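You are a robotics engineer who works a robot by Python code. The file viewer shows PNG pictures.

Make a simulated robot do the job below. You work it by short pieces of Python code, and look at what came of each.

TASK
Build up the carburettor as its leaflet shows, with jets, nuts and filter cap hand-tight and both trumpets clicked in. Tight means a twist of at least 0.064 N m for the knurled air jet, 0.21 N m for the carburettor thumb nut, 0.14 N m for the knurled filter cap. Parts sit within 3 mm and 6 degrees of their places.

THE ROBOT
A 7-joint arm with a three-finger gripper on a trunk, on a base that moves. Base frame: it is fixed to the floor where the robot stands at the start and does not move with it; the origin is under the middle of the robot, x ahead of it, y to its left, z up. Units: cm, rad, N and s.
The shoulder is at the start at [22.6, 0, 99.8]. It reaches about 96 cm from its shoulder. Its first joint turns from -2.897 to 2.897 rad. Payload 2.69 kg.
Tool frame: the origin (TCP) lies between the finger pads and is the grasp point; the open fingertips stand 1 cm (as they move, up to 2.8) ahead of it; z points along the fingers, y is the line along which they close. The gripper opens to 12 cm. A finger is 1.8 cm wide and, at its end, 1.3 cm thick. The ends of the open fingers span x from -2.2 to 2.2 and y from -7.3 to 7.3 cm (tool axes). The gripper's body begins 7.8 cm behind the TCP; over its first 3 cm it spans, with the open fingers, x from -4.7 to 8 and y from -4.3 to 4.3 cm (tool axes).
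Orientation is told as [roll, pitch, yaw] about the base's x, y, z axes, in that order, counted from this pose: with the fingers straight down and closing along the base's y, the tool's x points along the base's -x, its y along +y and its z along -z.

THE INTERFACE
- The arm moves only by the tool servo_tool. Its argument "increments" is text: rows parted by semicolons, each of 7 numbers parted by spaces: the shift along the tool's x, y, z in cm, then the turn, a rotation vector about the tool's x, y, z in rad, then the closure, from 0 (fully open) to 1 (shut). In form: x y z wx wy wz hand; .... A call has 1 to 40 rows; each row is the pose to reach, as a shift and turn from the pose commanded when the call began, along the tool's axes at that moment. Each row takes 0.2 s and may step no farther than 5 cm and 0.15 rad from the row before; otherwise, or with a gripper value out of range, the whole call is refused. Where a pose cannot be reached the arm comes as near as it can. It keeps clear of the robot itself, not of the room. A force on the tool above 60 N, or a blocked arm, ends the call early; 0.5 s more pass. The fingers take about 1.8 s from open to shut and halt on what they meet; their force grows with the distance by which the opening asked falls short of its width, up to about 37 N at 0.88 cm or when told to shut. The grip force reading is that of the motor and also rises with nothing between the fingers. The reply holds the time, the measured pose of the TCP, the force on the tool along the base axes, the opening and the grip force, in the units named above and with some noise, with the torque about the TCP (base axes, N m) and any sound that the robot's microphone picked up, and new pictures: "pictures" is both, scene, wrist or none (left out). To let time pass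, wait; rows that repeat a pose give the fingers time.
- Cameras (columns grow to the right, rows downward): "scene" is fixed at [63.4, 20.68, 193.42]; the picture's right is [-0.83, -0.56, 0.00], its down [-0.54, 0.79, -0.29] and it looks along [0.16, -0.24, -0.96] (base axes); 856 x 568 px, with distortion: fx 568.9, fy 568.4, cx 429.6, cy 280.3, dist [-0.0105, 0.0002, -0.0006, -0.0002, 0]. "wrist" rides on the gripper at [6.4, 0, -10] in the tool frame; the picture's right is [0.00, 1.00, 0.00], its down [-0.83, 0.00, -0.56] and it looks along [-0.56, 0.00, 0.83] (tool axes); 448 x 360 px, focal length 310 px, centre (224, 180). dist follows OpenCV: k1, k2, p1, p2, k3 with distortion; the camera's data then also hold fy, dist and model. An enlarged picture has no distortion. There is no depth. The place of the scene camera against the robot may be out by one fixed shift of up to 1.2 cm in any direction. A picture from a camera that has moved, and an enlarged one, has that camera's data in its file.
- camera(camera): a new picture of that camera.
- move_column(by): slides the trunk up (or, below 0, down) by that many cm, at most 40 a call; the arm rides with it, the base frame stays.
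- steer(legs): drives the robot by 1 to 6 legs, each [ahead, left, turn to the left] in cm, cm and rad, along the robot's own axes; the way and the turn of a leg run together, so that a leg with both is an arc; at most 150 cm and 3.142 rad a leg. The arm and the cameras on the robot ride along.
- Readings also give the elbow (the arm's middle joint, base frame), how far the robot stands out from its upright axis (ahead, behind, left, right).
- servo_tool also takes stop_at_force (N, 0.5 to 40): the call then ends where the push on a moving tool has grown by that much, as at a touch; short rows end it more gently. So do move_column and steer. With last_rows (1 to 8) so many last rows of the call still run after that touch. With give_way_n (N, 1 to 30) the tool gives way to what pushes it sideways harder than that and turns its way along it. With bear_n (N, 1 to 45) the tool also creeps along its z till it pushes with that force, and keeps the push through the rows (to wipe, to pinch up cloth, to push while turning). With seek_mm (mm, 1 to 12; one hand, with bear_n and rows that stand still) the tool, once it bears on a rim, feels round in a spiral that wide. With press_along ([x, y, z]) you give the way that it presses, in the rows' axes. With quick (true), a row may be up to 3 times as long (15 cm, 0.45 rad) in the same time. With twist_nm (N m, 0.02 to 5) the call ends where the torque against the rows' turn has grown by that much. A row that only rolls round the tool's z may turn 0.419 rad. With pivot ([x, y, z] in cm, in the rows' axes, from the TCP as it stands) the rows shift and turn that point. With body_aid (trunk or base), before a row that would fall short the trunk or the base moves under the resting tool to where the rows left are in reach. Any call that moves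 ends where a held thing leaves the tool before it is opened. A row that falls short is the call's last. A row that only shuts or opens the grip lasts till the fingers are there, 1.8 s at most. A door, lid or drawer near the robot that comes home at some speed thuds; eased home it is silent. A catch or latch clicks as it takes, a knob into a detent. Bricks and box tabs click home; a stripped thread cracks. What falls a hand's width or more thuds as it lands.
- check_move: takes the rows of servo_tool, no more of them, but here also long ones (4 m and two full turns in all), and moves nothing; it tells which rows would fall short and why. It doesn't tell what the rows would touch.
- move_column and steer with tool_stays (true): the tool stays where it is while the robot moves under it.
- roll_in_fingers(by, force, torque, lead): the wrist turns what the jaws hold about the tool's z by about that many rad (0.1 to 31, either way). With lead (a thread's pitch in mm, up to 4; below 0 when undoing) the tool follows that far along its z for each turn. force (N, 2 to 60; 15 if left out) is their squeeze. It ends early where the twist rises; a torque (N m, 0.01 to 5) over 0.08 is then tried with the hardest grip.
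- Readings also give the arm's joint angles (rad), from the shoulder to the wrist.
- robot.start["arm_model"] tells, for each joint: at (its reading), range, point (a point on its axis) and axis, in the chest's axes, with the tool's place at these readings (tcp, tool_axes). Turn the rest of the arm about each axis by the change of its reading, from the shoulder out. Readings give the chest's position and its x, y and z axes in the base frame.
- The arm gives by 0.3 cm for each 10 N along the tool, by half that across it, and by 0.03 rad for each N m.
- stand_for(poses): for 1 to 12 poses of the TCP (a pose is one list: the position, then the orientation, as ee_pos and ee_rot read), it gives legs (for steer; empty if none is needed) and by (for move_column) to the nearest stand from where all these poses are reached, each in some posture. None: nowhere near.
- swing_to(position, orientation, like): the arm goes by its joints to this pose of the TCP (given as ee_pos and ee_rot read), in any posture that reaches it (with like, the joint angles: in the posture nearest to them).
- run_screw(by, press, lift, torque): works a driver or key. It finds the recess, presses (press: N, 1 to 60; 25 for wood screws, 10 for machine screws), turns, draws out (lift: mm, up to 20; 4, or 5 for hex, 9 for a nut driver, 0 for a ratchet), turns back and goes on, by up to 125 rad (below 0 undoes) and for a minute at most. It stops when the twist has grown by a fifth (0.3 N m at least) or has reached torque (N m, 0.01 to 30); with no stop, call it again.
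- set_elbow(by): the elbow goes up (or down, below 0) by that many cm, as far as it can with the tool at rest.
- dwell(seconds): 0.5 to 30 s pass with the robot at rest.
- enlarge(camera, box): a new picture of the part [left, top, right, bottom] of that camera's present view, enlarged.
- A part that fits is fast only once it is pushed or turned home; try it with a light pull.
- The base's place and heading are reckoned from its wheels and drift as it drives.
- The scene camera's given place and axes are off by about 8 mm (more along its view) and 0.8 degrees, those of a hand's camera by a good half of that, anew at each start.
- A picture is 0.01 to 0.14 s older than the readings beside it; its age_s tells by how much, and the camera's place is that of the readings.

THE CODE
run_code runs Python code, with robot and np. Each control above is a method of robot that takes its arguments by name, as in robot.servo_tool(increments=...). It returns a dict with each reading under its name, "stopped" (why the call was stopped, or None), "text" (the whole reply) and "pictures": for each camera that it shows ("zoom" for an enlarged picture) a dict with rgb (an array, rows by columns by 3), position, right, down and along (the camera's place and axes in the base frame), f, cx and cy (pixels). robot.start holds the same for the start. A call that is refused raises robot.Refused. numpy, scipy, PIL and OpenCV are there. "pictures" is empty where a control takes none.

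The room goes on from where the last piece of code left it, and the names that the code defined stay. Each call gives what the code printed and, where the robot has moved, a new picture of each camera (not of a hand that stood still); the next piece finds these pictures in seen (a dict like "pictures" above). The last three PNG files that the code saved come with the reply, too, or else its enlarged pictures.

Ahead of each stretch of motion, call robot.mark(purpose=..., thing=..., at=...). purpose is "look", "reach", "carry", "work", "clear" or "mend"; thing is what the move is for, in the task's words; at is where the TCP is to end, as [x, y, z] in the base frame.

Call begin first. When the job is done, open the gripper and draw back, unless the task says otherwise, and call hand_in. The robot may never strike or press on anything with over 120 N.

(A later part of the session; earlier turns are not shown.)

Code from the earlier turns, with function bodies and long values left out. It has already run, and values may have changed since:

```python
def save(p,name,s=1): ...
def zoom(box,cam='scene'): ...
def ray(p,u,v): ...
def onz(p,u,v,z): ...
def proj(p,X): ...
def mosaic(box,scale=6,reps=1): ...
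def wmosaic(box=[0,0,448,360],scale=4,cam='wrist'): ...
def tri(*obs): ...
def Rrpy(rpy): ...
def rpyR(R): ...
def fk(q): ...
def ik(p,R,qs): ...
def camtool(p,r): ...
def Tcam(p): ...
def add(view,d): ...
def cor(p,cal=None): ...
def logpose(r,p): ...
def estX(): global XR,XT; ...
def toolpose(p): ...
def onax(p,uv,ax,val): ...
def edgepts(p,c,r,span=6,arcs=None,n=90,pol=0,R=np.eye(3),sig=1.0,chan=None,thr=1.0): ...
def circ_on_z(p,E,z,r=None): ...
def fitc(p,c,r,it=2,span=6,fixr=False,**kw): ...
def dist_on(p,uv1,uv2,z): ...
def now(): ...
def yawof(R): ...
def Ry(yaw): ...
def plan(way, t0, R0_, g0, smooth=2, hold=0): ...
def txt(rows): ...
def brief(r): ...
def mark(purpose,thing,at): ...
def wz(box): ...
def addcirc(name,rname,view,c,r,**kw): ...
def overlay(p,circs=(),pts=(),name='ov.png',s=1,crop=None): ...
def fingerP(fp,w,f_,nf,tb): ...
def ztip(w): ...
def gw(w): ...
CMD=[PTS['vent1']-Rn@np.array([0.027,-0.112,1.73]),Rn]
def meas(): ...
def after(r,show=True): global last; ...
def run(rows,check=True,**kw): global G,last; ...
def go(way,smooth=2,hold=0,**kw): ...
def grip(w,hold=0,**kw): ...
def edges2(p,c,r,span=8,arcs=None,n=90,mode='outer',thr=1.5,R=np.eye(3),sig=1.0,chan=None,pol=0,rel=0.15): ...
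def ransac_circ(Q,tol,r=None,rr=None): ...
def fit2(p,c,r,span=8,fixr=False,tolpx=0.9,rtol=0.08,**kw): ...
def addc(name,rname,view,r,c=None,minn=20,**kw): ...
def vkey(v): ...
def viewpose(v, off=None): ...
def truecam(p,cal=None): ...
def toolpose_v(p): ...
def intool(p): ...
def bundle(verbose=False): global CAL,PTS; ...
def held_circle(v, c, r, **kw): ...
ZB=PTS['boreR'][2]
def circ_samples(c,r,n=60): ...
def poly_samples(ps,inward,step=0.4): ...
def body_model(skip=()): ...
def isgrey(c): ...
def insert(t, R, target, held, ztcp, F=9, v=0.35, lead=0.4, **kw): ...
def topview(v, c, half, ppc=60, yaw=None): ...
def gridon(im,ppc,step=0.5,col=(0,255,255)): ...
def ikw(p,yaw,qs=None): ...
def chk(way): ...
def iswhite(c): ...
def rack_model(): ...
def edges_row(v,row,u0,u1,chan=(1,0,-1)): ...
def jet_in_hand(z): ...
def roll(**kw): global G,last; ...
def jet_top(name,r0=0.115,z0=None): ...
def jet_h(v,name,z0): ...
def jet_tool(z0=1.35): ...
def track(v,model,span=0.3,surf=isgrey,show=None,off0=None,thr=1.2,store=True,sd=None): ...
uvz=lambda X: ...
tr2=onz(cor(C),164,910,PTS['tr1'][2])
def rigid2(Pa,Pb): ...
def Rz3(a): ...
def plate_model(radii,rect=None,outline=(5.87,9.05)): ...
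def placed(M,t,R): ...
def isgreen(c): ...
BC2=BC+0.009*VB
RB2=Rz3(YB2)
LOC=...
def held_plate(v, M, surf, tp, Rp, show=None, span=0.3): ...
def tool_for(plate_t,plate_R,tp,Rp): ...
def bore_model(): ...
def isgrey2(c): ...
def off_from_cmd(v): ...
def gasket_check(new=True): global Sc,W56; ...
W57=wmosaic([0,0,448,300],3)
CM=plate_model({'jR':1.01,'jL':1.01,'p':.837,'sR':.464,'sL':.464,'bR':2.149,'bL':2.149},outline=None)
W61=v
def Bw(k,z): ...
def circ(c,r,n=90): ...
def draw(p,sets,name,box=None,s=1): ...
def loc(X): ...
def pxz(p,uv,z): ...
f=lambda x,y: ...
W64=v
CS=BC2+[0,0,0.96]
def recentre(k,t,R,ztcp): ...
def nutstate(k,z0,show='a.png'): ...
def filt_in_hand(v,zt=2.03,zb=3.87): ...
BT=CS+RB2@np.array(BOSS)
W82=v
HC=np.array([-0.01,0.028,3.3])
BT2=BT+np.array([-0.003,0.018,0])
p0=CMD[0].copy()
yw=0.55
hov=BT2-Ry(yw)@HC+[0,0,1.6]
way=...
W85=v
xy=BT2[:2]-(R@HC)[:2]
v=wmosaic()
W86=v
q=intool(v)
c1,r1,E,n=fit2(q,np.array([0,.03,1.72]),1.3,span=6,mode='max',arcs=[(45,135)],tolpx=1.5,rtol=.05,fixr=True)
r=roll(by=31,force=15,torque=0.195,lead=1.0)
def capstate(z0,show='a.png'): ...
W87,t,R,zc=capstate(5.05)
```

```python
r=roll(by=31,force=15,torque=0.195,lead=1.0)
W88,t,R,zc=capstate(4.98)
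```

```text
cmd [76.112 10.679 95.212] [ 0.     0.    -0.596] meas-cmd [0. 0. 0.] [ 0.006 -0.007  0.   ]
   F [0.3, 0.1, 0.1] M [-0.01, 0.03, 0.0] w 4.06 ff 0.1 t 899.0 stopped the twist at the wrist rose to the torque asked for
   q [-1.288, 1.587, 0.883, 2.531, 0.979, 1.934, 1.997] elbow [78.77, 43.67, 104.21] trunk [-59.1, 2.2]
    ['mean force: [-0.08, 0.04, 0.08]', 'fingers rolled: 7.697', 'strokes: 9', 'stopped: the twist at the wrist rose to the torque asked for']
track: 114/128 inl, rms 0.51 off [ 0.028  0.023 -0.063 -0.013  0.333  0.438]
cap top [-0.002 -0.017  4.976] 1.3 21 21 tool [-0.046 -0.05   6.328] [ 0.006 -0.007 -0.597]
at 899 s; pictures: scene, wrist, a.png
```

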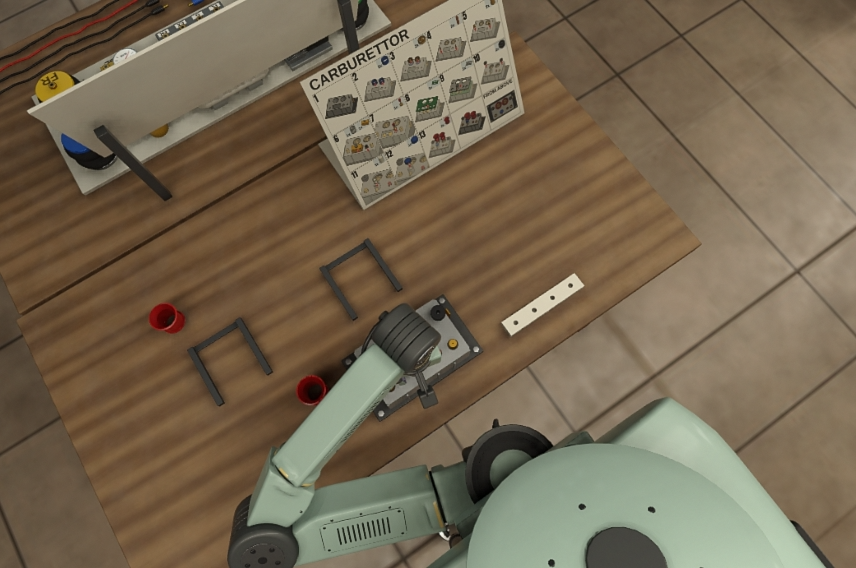

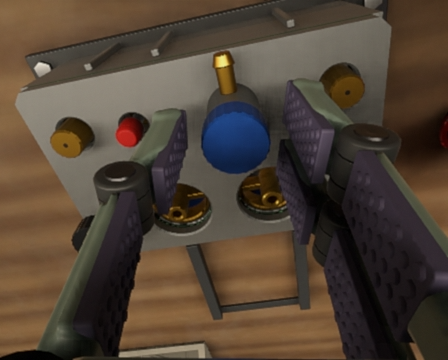

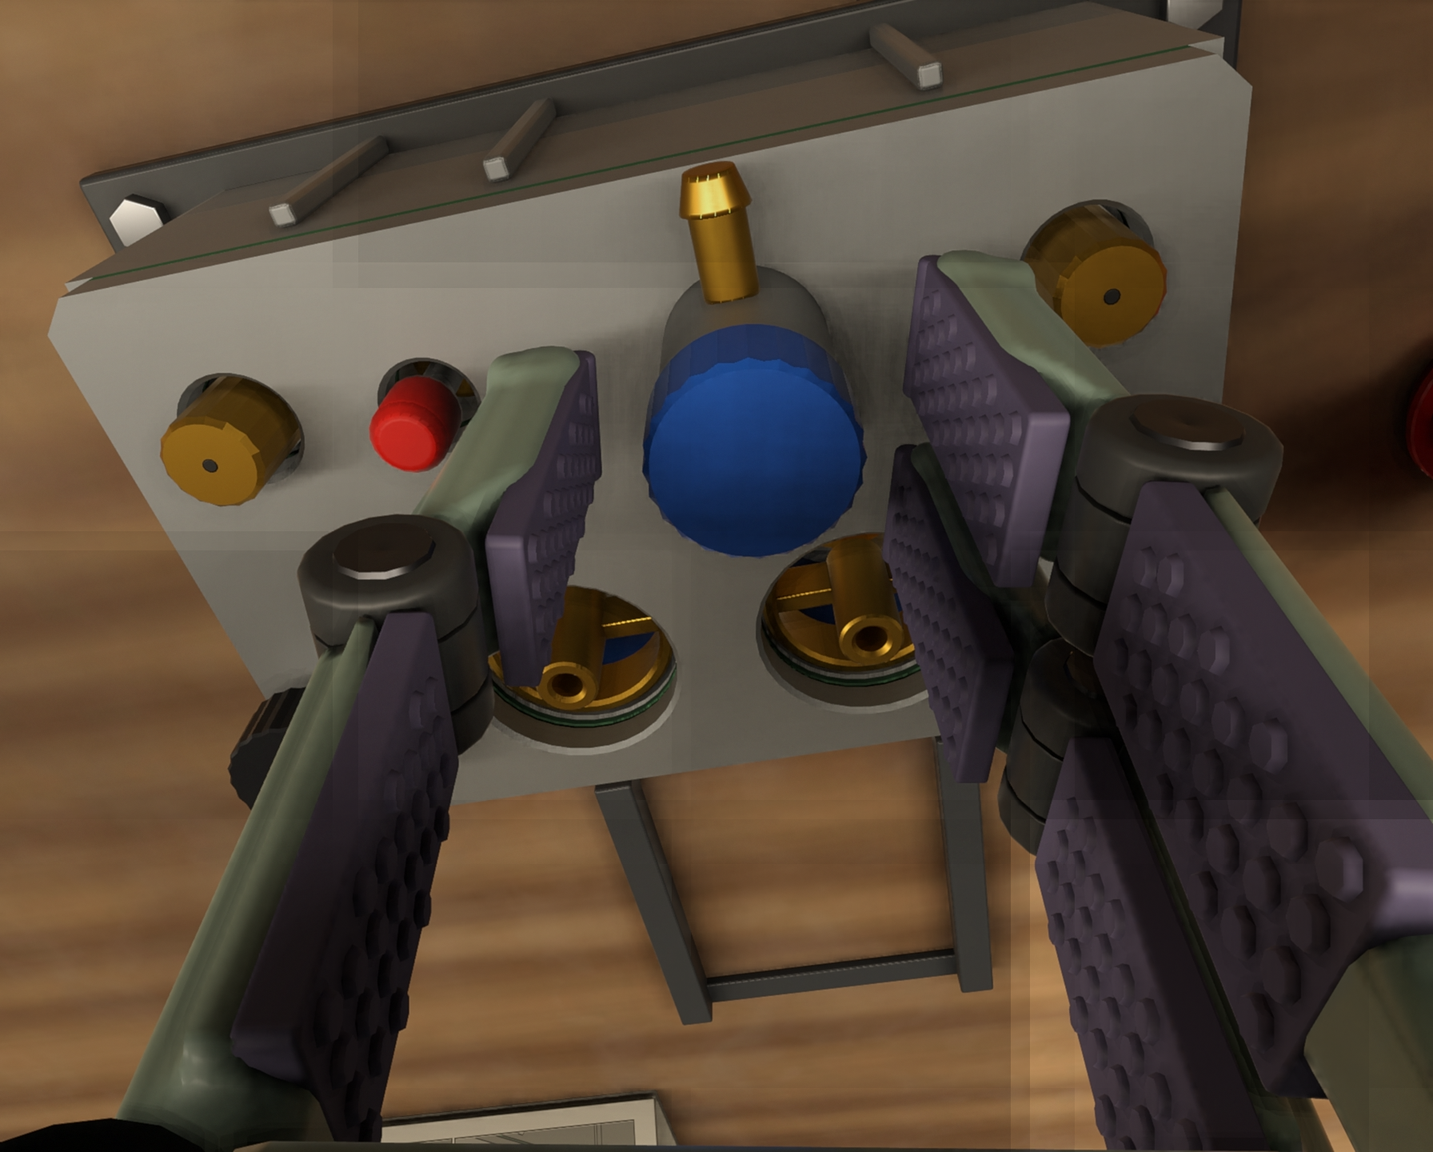

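```python
T88=(t.copy(),R.copy())
tr1=PTS['tr1'].copy()
za=mosaic([285,365,340,415]);za['id']='scene';zb=mosaic([140,293,195,343]);zb['id']='scene'
save(np.hstack([za['rgb'],zb['rgb']]),'a.png',2.5)
res=[]
for W in (W64,W82,W85,W86):
    if W is W64:
        track(W64,placed(CM,CS,RB2),surf=isgrey2,span=0.25)
    p=cor(W);c,r_,E,n=fit2(p,tr1,2.7,span=10,mode='outer',arcs=[(-10,190)],tolpx=1.2,chan=[1,-1,0]);print(c,r_,len(E),n)
for q,cc_ in((cor(za),tr1),(cor(zb),tr2)):
    c,r_,E,n=fit2(q,cc_,2.7,span=6,mode='max',arcs=[(120,330)],tolpx=1.2,chan=[1,-1,0]);print(c,r_,len(E),n)
p=cor(W64)
f=lambda z,r:circ(np.r_[tr1[:2],z],r,60)
draw(p,[f(87.07,2.7),f(85.6,2.1),f(82.75,2.4),f(82.5,2.4),f(81.8,2.0)],'b.png',[860,950,1160,1300],4)
p=cor(W61);track(W61,placed(CM,CS,RB2),surf=isgrey2) if False else None
save(np.hstack([W61['rgb'][1240:1440,870:1090],W57['rgb'][:200,:220]*0]),'c.png',4)
```

```text
track: 103/125 inl, rms 0.40 off [ 0.111 -0.043 -0.04   0.042 -0.012  0.297]
[90.128 24.14  87.074] 2.7047229230456384 53 53
[90.122 24.139 87.074] 2.704705505461745 53 53
[90.134 24.133 87.074] 2.7060229968061082 53 53
[90.088 24.137 87.074] 2.703856351564017 53 53
[90.141 24.122 87.074] 2.717478566388763 53 53
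[122.467  28.845  87.074] 2.715779890511147 54 54
at 899 s; pictures: a.png, b.png, c.png
```

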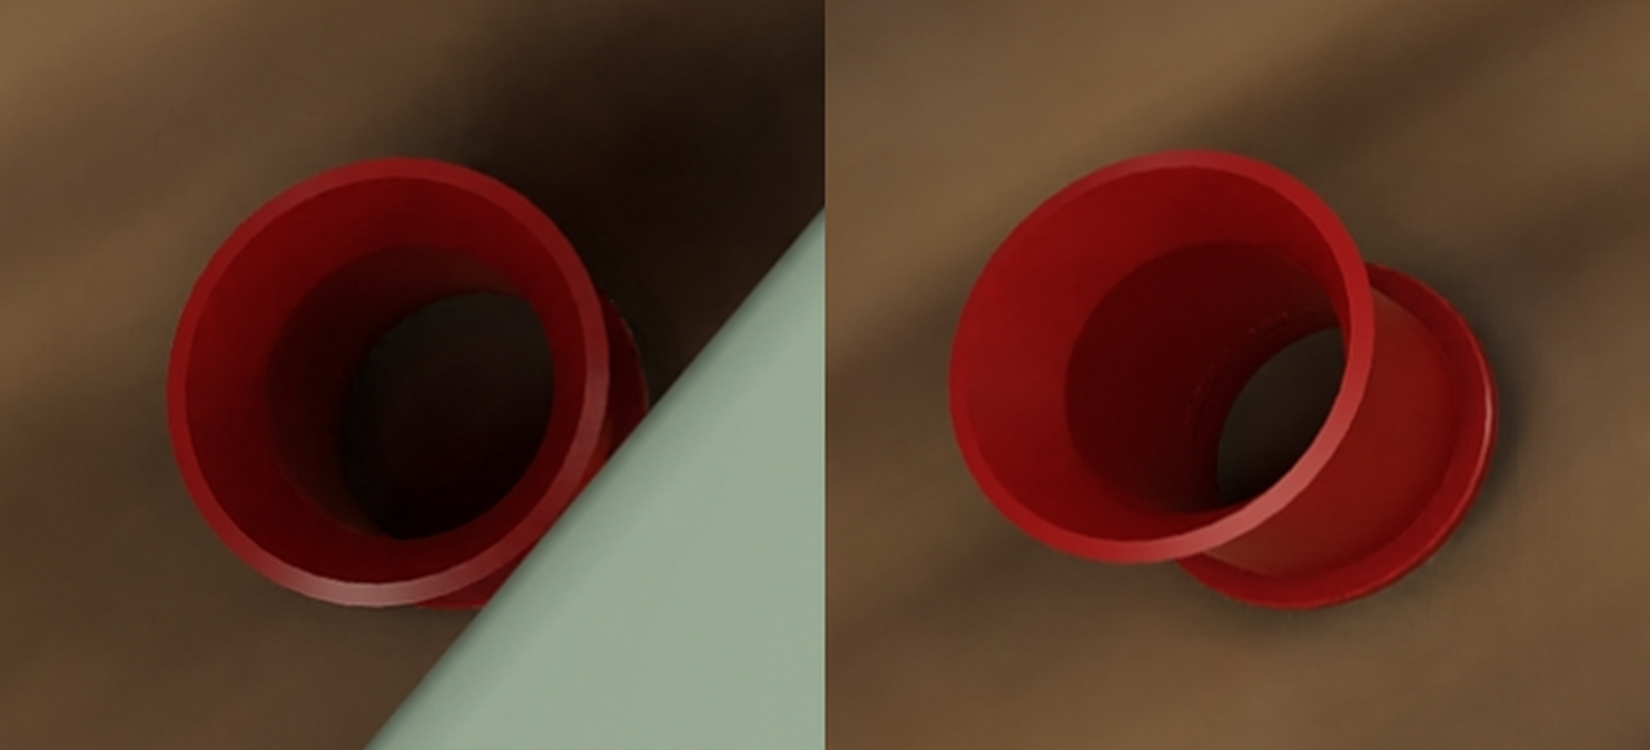

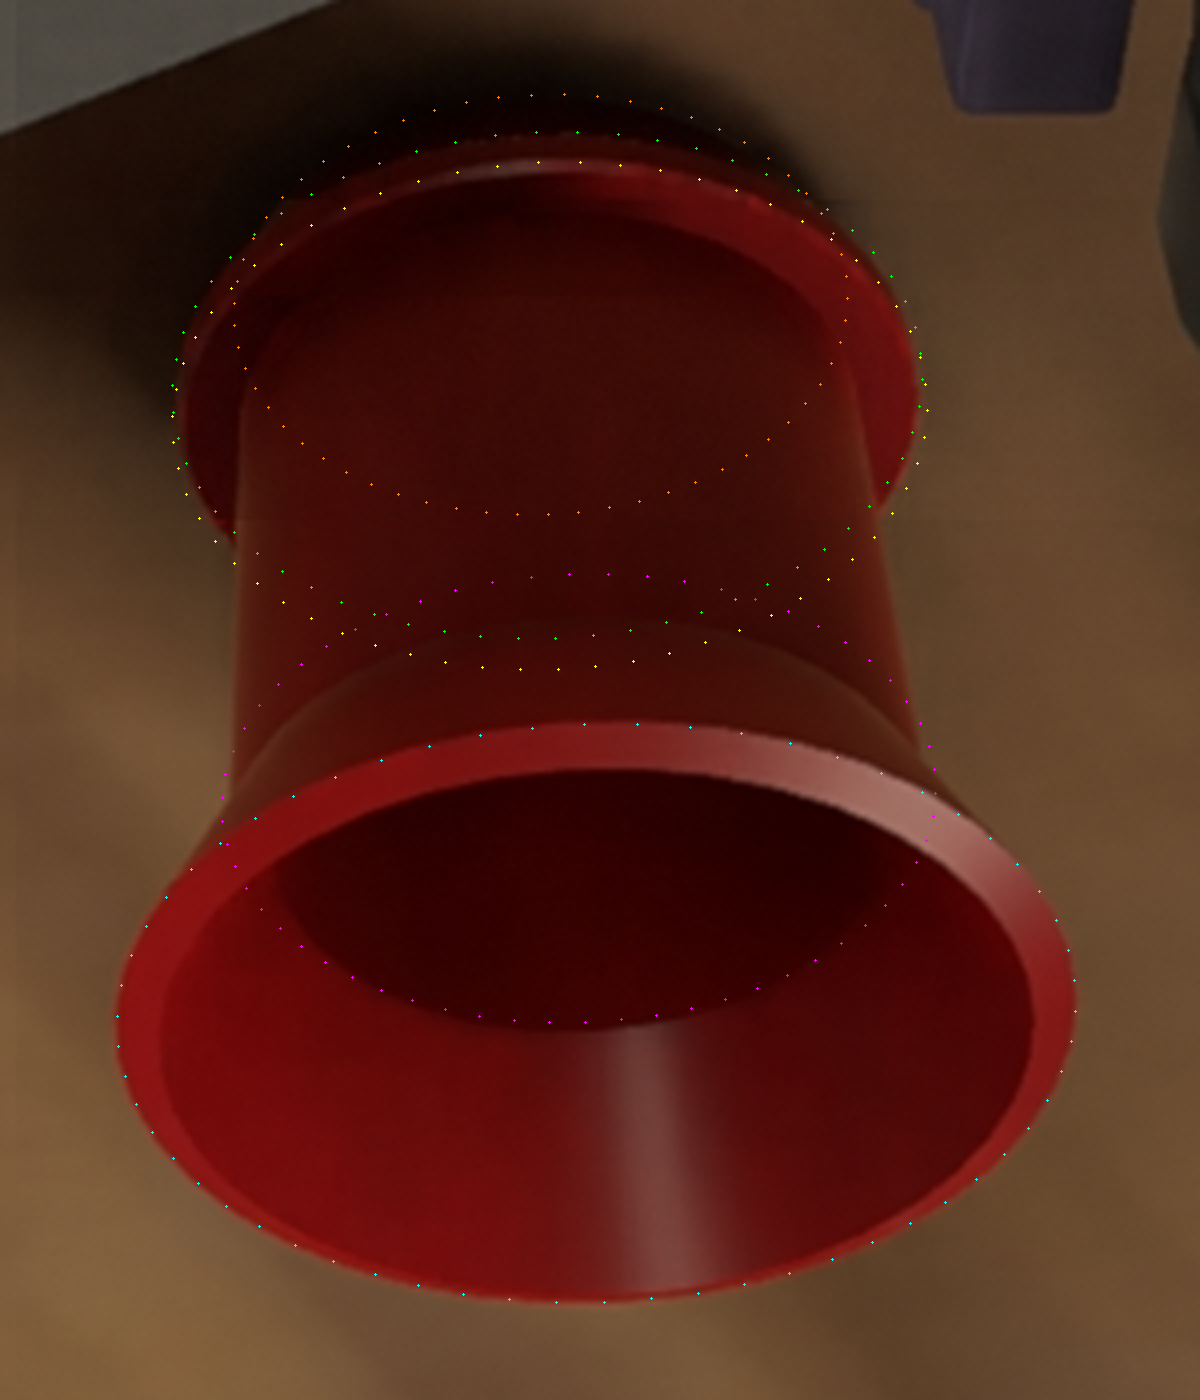

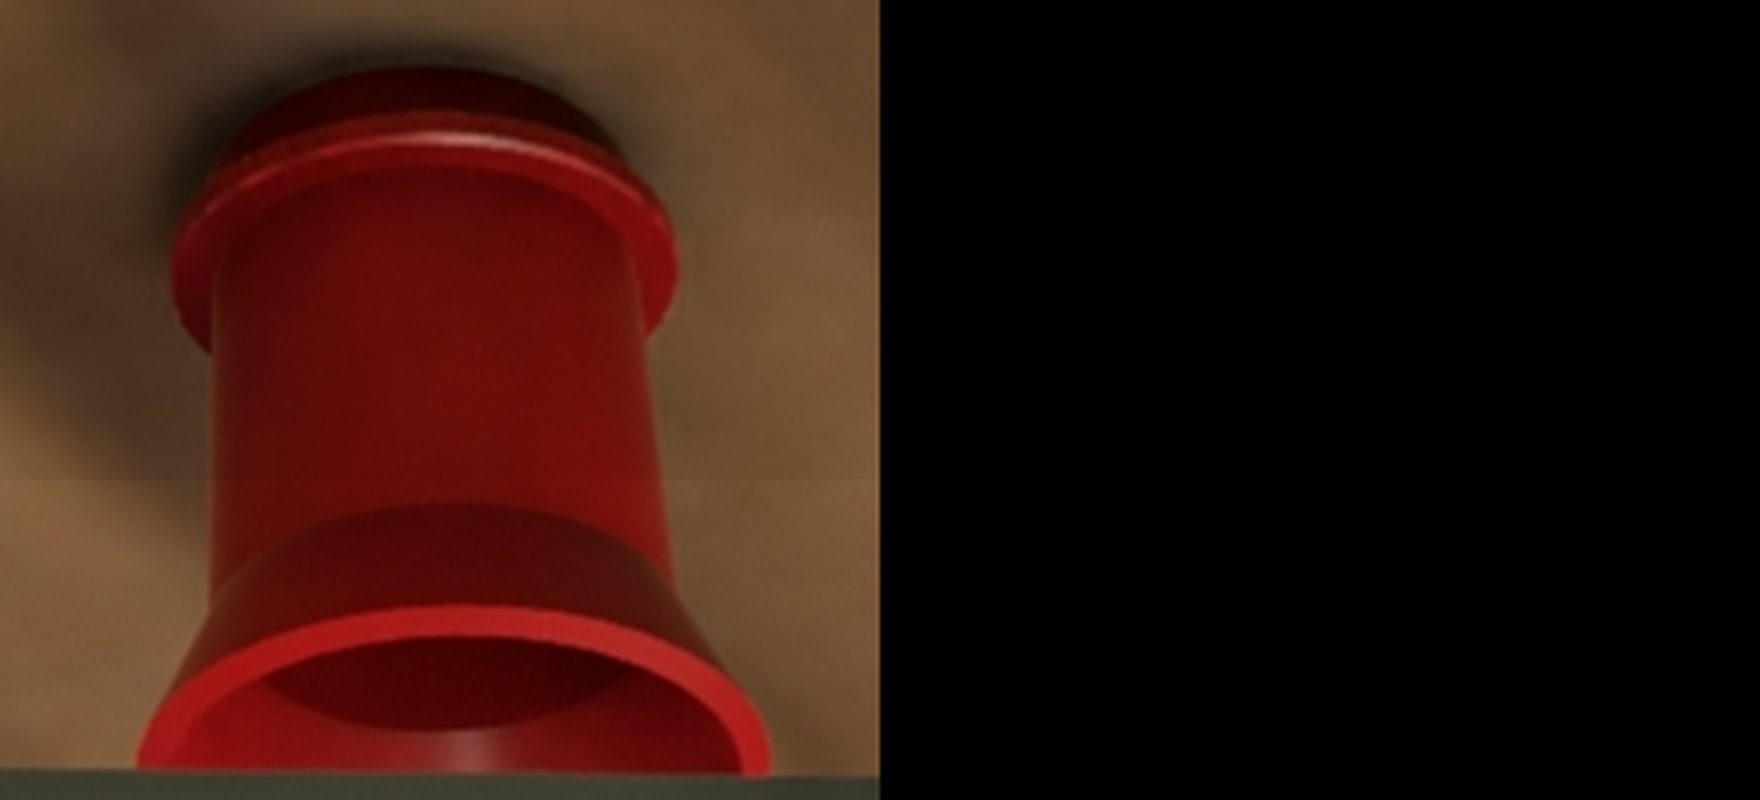

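```python
t,R=T88
CMD[0]=t.copy();CMD[1]=R.copy()
p0=t.copy();tr1=np.array([90.125,24.137,87.074]);hov=tr1+[0,0,4.3]
mark('reach','trumpet',tr1+[0,0,1.4])
yw=0.6
way=[(p0+[0,0,2.7],-0.596,gw(4.2),1.35),(p0+(hov-p0)*[.8,.8,0]+[0,0,1.2],0.35,gw(6.6),3),(hov+[0,0,1.5],yw,gw(7.0),2.5),(hov,yw,gw(7.0),1.5)]
r=go(way,smooth=2,hold=1)
v=wmosaic();W89=v;save(v['rgb'],'a.png',0.7)
p=cor(v);t,R=toolpose_v(v)
c,r_,E,n=fit2(p,tr1,2.705,span=25,mode='max',tolpx=1.5,rtol=.05,chan=[1,-1,0]);print(c,r_,len(E),n,R.T@(c-t),t-CMD[0])
hc=held_circle(v,R.T@(c-t),2.705,span=6,mode='max',tolpx=1.5,rtol=.05,chan=[1,-1,0]);print(hc)
```

```text
cmd [90.125 24.137 91.374] [-0.   0.   0.6] meas-cmd [ 0.024 -0.073  0.058] [-0.001 -0.006  0.002]
   F [0.0, -0.2, 0.7] M [-0.04, -0.02, 0.02] w 6.84 ff 0.0 t 902.7 stopped None
   q [-1.737, 1.833, 1.299, 2.206, 1.204, 1.627, 1.642] elbow [65.18, 49.92, 111.6] trunk [-59.1, 2.2]
    ["joints allow a turn about the tool's z of: [1.396, -0.698]"]
[90.078 24.037 87.074] 2.7278615586417816 87 88 [0.128 0.046 4.41 ] [ 0.064 -0.079  0.111]
(array([0.175, 0.042, 4.305]), array([ 0.173,  0.043,  4.314, -0.004,  0.   ]), 88, 89)
at 903 s; pictures: scene, wrist, a.png
```

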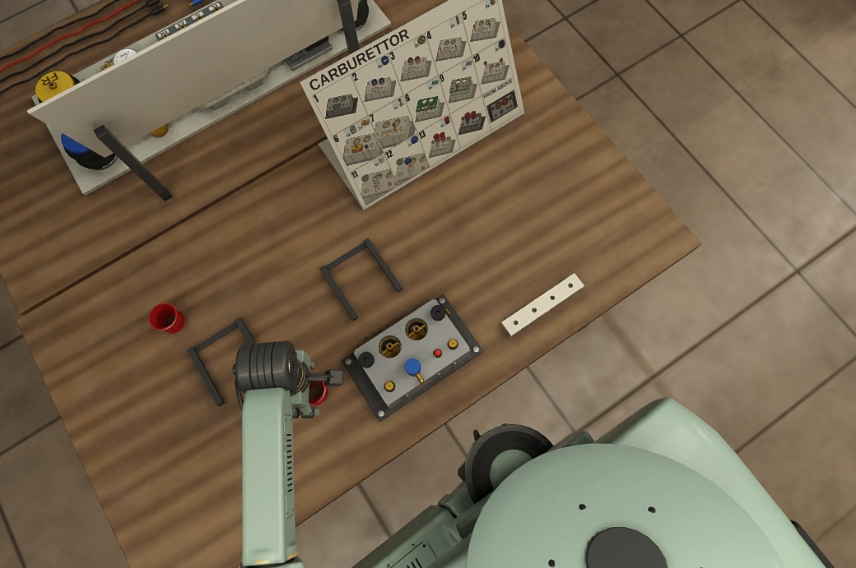

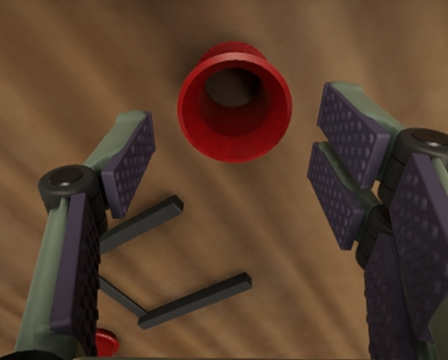

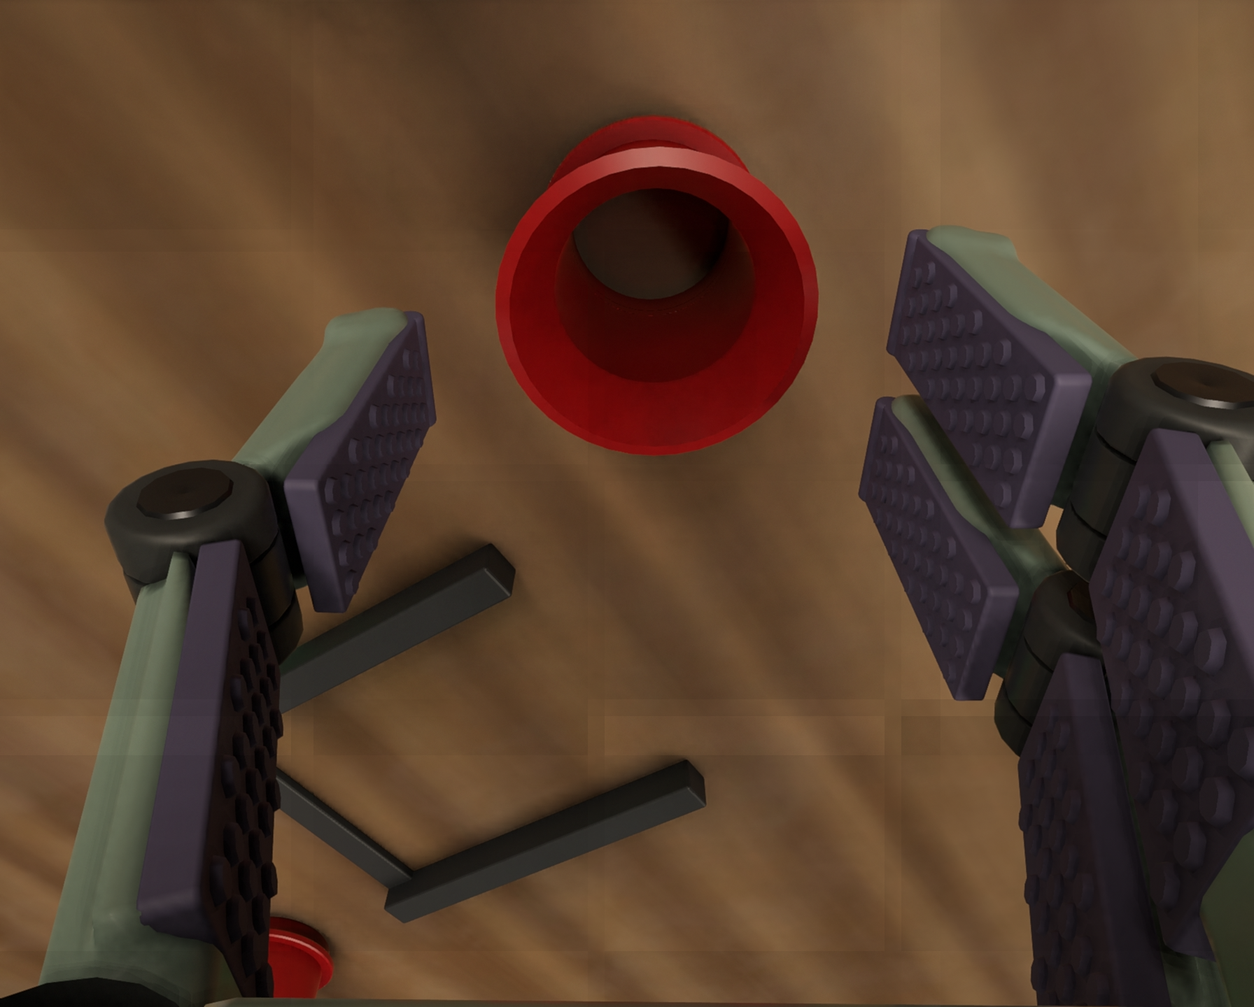

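```python
dx,dy,dz=0.17,0.012,3.0
mark('reach','trumpet',CMD[0]+CMD[1]@[dx,dy,dz])
g=gw(7.0)
r=run([[dx*.6,dy*.6,1.0,0,0,0,g],[dx,dy,2.0,0,0,0,gw(6.8)],[dx,dy,2.7,0,0,0,gw(6.5)],[dx,dy,dz,0,0,0,gw(6.2)],[dx,dy,dz,0,0,0,gw(5.7)],[dx,dy,dz,0,0,0,gw(5.3)],[dx,dy,dz,0,0,0,gw(4.7)],[dx,dy,dz,0,0,0,gw(4.7)]])
def trumpet_in_hand(v,show='a.png'):
    c3,x,n1,n=held_circle(v,np.array([0,.03,1.3]),2.705,span=14,mode='max',tolpx=1.5,rtol=.05,chan=[1,-1,0])
    print('rim',c3,x,n1,n)
    q=intool(v)
    c,r_,E,n=fit2(q,c3+[0,0,4.30],2.35,span=12,mode='max',arcs=[(235,305)],tolpx=1.0,fixr=True,chan=[1,-1,0]);print('flange',c,len(E),n)
    c2,r2,E,n=fit2(q,c3+[0,0,5.27],1.7,span=14,mode='max',arcs=[(20,160)],tolpx=1.0,rtol=.1);print('inner bottom',c2,r2,len(E),n)
    draw(q,[circ(c3,2.705,60),circ(c,2.35,60),circ(c2,r2,60)],show,[600,150,1300,850],1.6)
    return c3,x,c,c2
v=wmosaic();W90=v
TH=trumpet_in_hand(v)
```

```text
cmd [89.978 24.051 88.374] [-0.   0.   0.6] meas-cmd [-0.041  0.042  0.074] [ 0.002 -0.001  0.001]
   F [0.2, -0.7, 1.0] M [0.01, -0.02, 0.02] w 5.18 ff 17.4 t 905.2 stopped None
   q [-1.738, 1.799, 1.361, 2.239, 1.264, 1.592, 1.628] elbow [65.28, 50.42, 110.27] trunk [-59.1, 2.2]
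    ['mean force: [-0.06, 0.14, 0.06]', "joints allow a turn about the tool's z of: [1.396, -1.047]"]
rim [-0.01  -0.009  1.354] [-0.012 -0.008  1.361 -0.002 -0.001] 83 85
flange [ 0.026 -0.031  5.654] 12 17
inner bottom [-0.007 -0.02   6.624] 1.6957381465082992 35 35
at 905 s; pictures: scene, wrist, a.png
```

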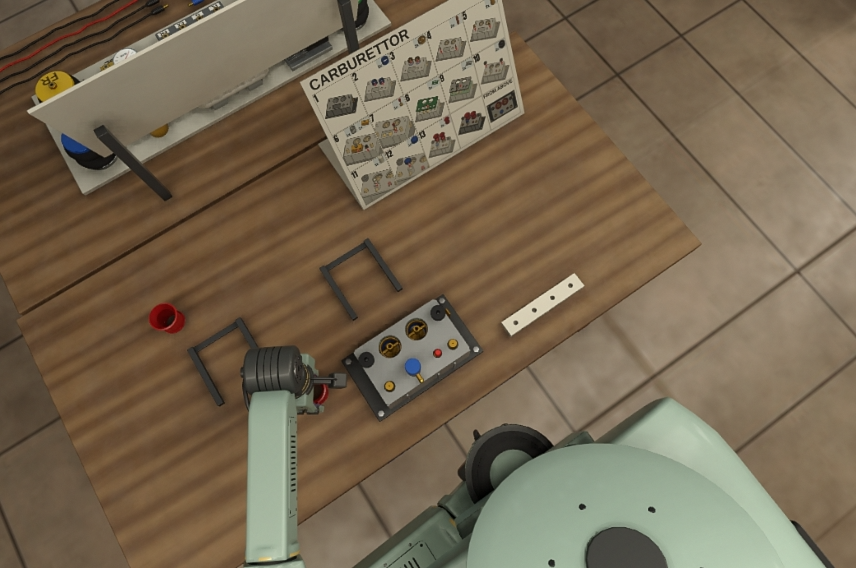

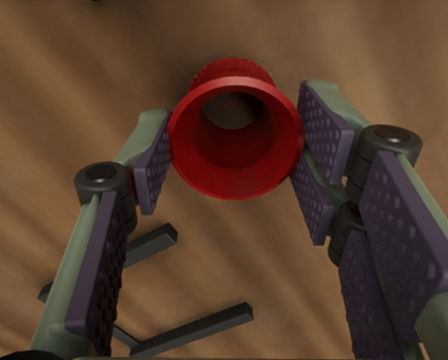

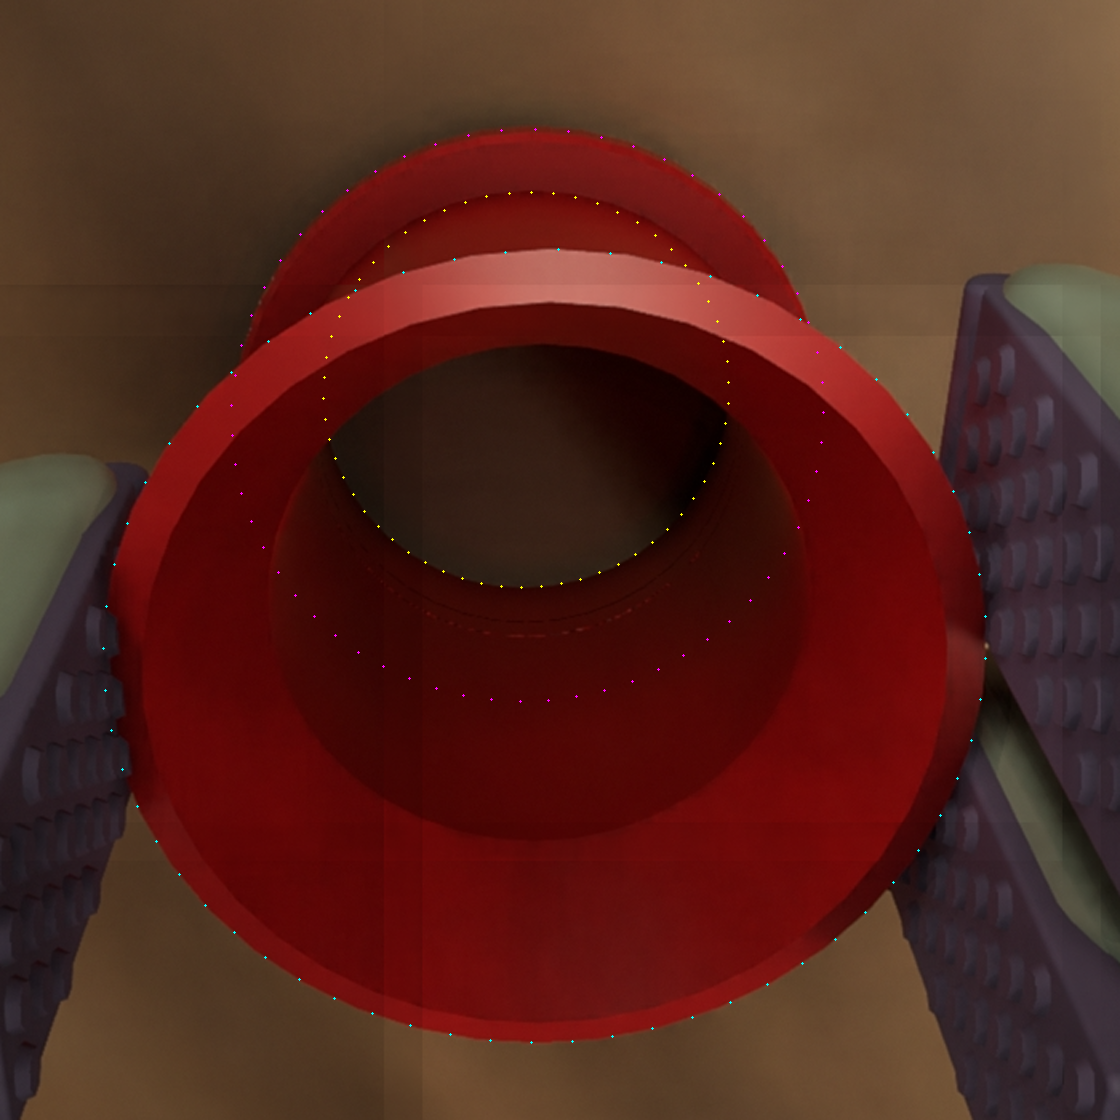

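```python
HT_=TH[3].copy()
HOLE={k:CS+RB2@LOC[k] for k in('bR','bL')}
p0=CMD[0].copy()
hov=HOLE['bR']-Ry(yw)@HT_+[0,0,1.3]
mark('carry','trumpet',hov-[0,0,2.0])
zc_=99.8
way=[(p0+[0,0,5.0],yw,None,2.0),(np.r_[(p0+(hov-p0)*.2)[:2],zc_],yw,None,3),(np.r_[(p0+(hov-p0)*.88)[:2],zc_],yw,None,3),(hov,yw,None,1.5)]
r=go(way,smooth=2,hold=1)
v=wmosaic();W91=v
t,R=track(v,placed(CM,CS,RB2),surf=isgrey2,off0=off_from_cmd(v),span=0.3,show='b.png')
print(t,t-CMD[0],R.T@(HOLE['bR']-t))
TH=trumpet_in_hand(v)
```

```text
cmd [79.977  4.337 97.704] [0.  0.  0.6] meas-cmd [-0.149 -0.043  0.03 ] [ 0.003 -0.001  0.002]
   F [-0.3, 1.2, -0.8] M [0.01, 0.0, -0.01] w 5.18 ff 16.8 t 908.9 stopped None
   q [-1.244, 1.941, 1.047, 2.332, 0.944, 1.662, 0.939] elbow [78.14, 39.92, 116.06] trunk [-59.1, 2.2]
    ["joints allow a turn about the tool's z of: [2.269, -0.349]"]
track: 41/63 inl, rms 0.51 off [ 0.049 -0.03  -0.059 -0.035  0.054 -0.044]
[79.985  4.327 97.698] [ 0.007 -0.01  -0.006] [ 0.004 -0.038  7.918]
rim [-0.01  -0.009  1.354] [-0.012 -0.009  1.359 -0.002  0.001] 82 83
flange [ 0.035 -0.032  5.654] 13 17
inner bottom [-0.002 -0.02   6.624] 1.702515802705891 35 35
at 909 s; pictures: scene, wrist, b.png, a.png
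```

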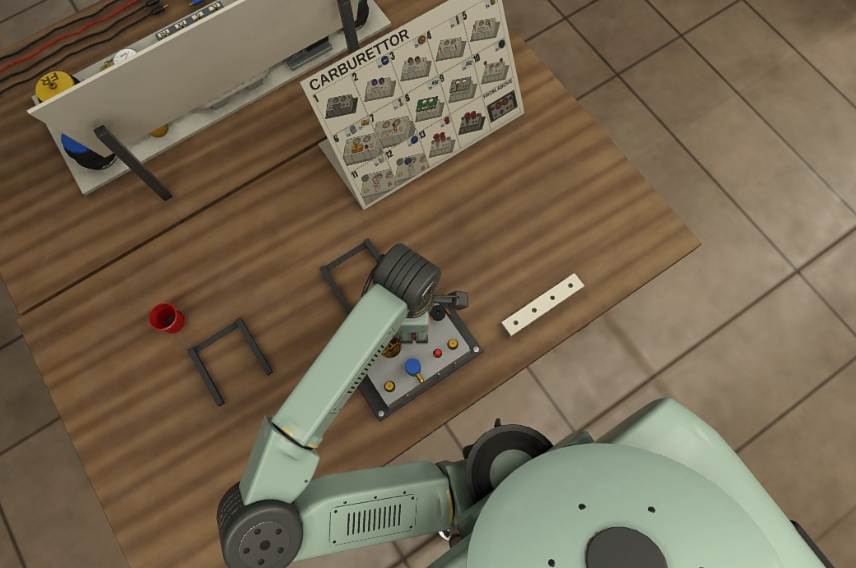

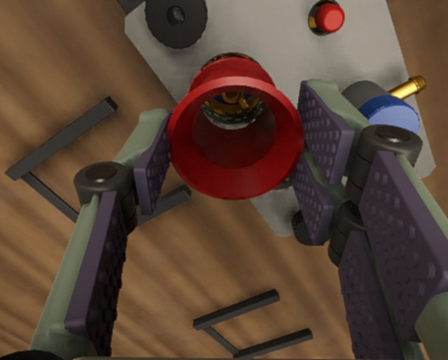

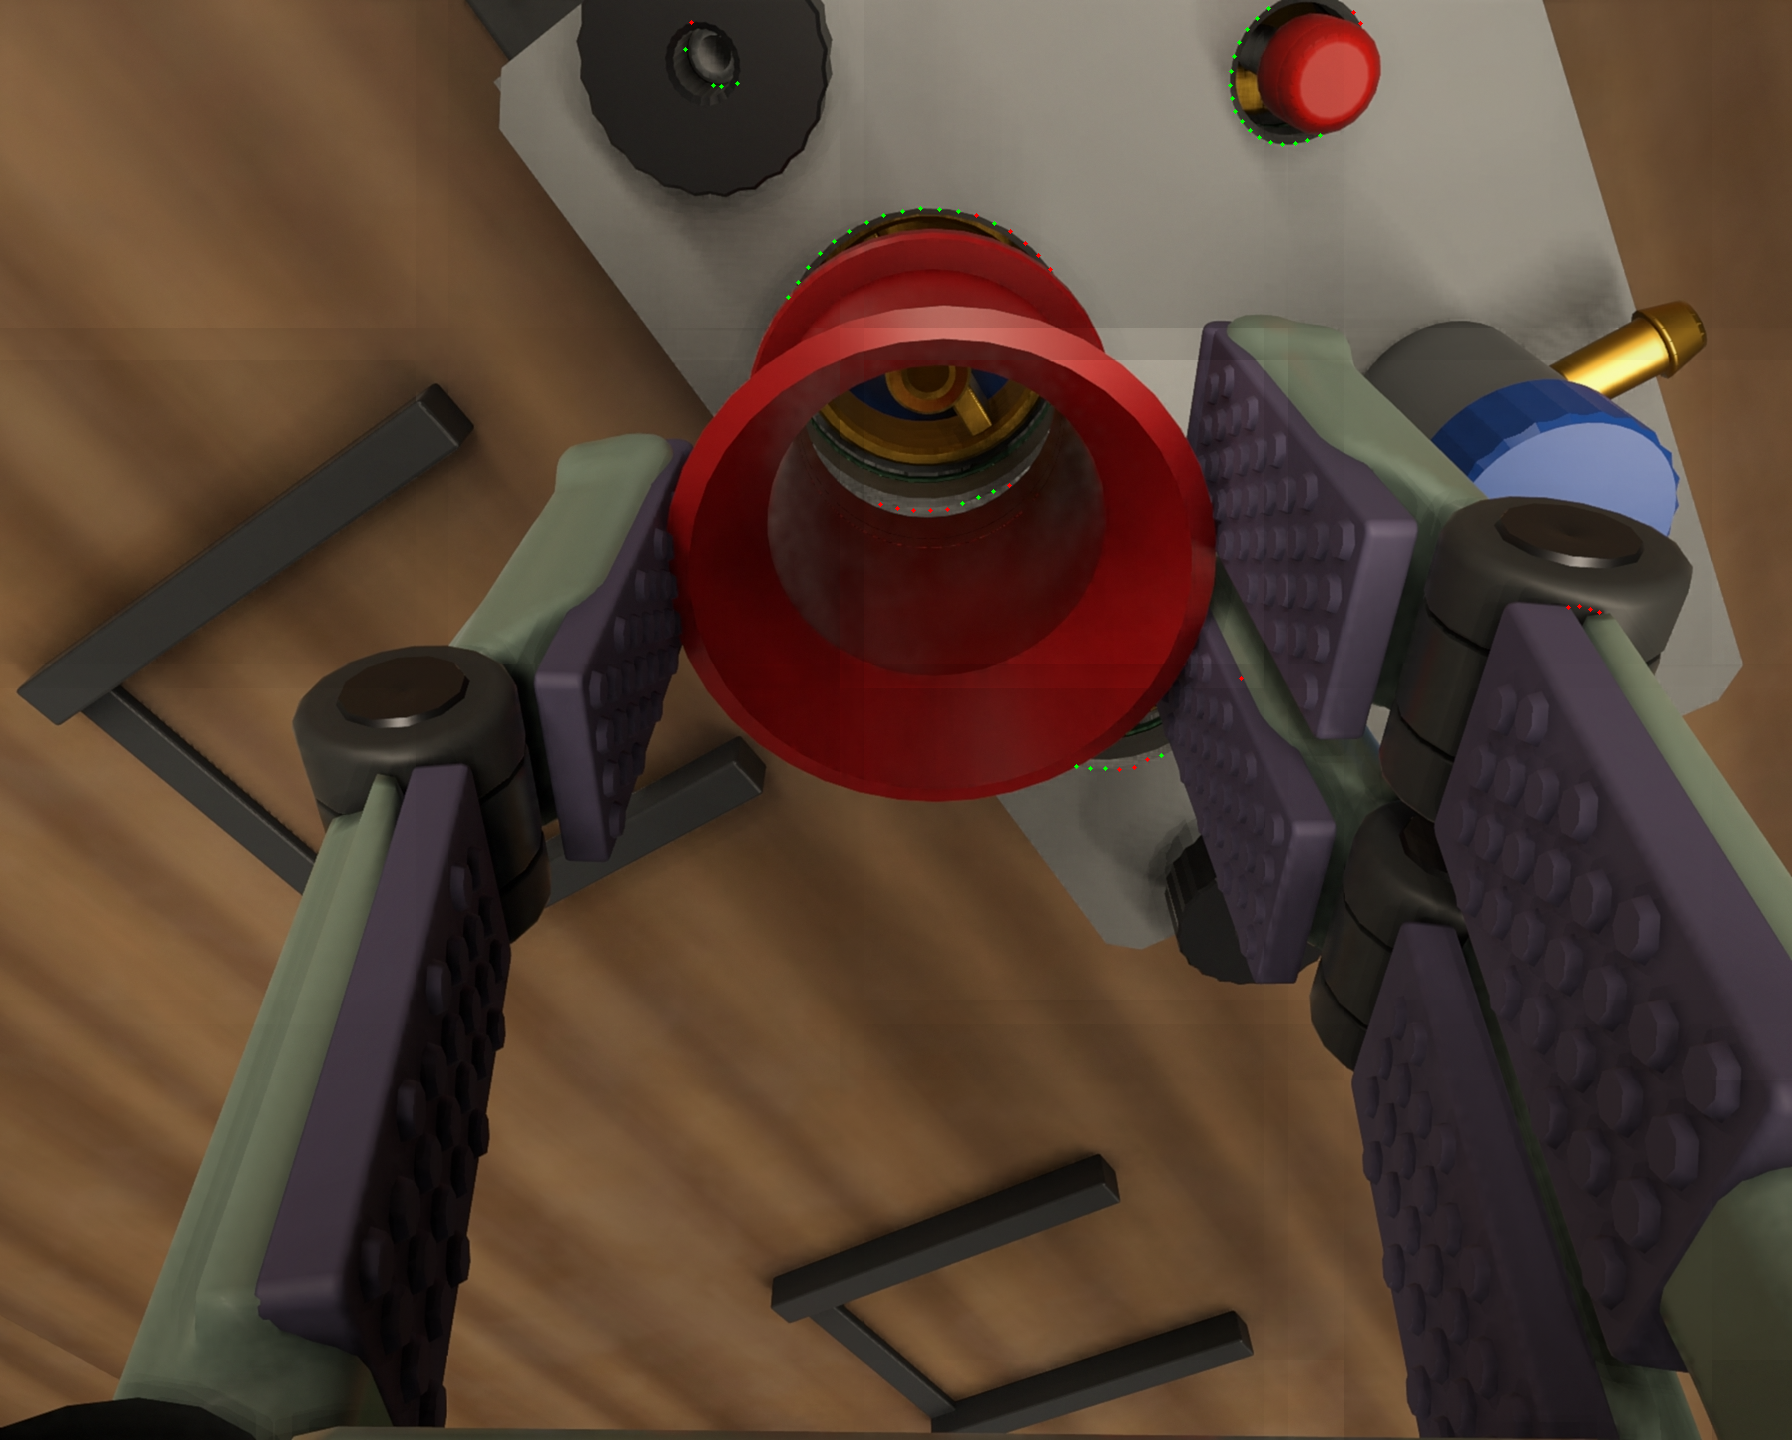

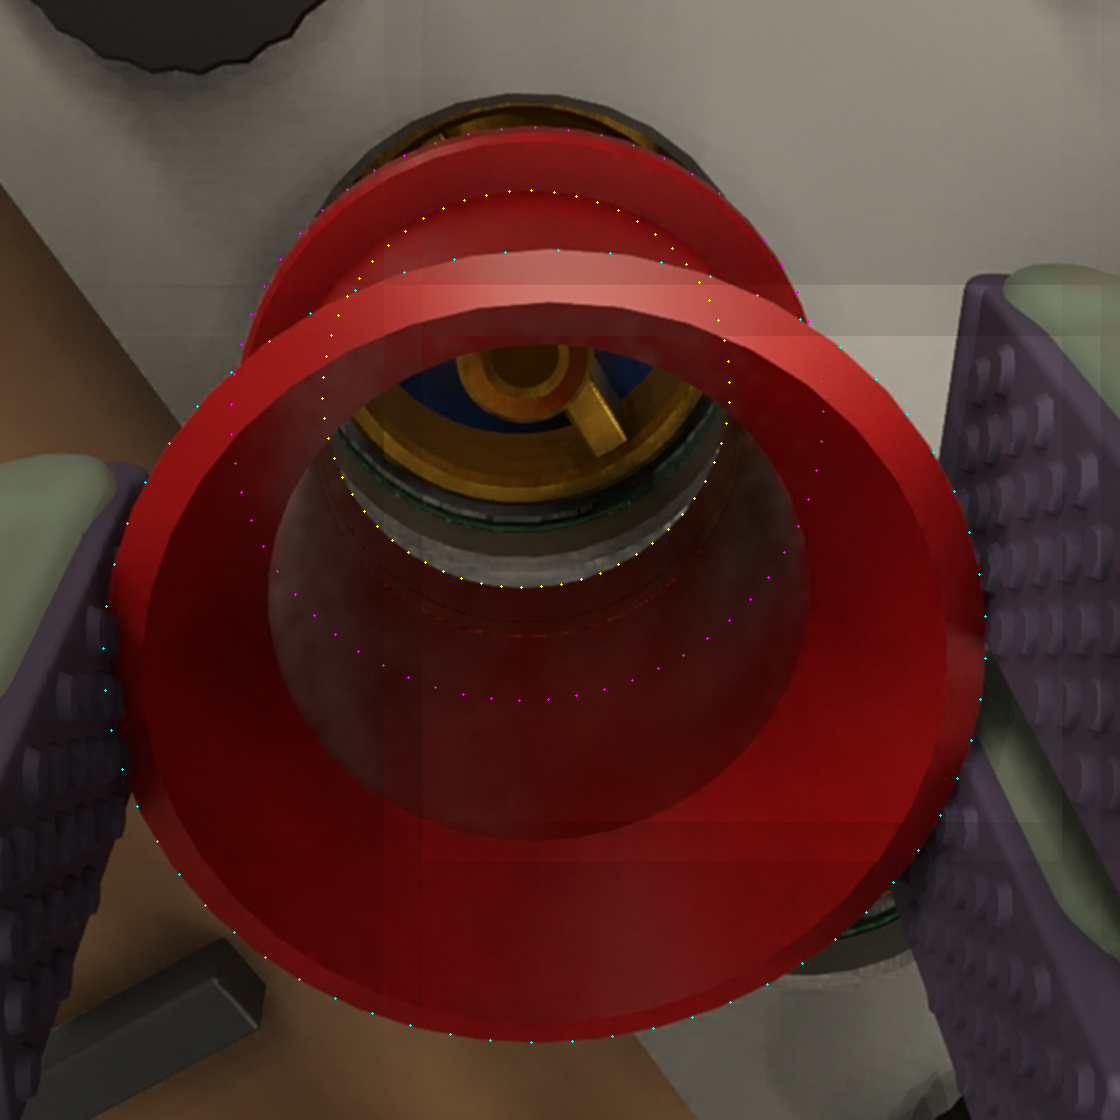

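```python
CMD[0]=t.copy();HT_=TH[3].copy()
xy=HOLE['bR'][:2]-(R@HT_)[:2]
mark('work','trumpet',np.r_[xy,95.7])
r=go([(np.r_[xy,96.7],None,gw(4.3),0.3),(np.r_[xy,94.8],None,gw(4.3),0.14)],smooth=1,stop_at_force=22)
print(r['text'])
v=wmosaic();W92=v
CMD[1]=Ry(yw)
t,R=track(v,placed(CM,CS,RB2),surf=isgrey2,off0=np.r_[np.r_[xy,r['ee_pos'][2]-0.05]-toolpose(v)[0],0,0,0],span=0.25,show='b.png')
TH=trumpet_in_hand(v)
print(t,'rim rel hole',t+R@TH[0]-HOLE['bR'])
```

```text
cmd [79.988  4.314 94.8  ] [0.  0.  0.6] meas-cmd [-0.053 -0.01   0.918] [-0.001 -0.002 -0.002]
   F [-0.2, 1.9, 20.9] M [-0.01, 0.05, -0.11] w 5.16 ff 36.0 t 912.9 stopped None
   q [-1.243, 1.918, 1.096, 2.368, 0.995, 1.628, 0.93] elbow [78.29, 40.47, 115.29] trunk [-59.1, 2.2]
    ["joints allow a turn about the tool's z of: [2.269, -0.524]", 'heard: snap']
time_s: 912.9
ee_pos: [80.01, 4.19, 95.76]
ee_rot: [0.0, -0.002, 0.598]
contact_force: [-0.2, 1.9, 20.9]
ft_torque: [-0.01, 0.05, -0.11]
gripper_width: 5.16
finger_force: 36.0
joint angles: [-1.243, 1.918, 1.096, 2.368, 0.995, 1.628, 0.93]
elbow: [78.29, 40.47, 115.29]
joints allow a turn about the tool's z of: [2.269, -0.524]
trunk travel left (down, up): [-59.1, 2.2]
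robot x, y, heading: [33.22, 24.71, -0.379]
stands out: [56.0, 30.6, 37.2, 30.6]
chest position: [44.93, 20.81, 101.42]
chest axes: [[0.9274, -0.3741, 0.0012], [0.3741, 0.9274, -0.0001], [-0.0011, 0.0006, 1.0]]
heard: snap
track: 29/43 inl, rms 0.53 off [ 0.101 -0.083 -0.052 -0.042 -0.054 -0.222]
rim [-0.016 -0.004  1.24 ] [-0.014 -0.008  1.235  0.002  0.005] 81 85
flange [0.021 0.003 5.54 ] 17 17
inner bottom [0.005 0.004 6.51 ] 1.6984227917440586 29 35
[79.963  4.332 95.623] rim rel hole [-0.012  0.013  4.604]
at 913 s; pictures: scene, wrist, b.png, a.png
```

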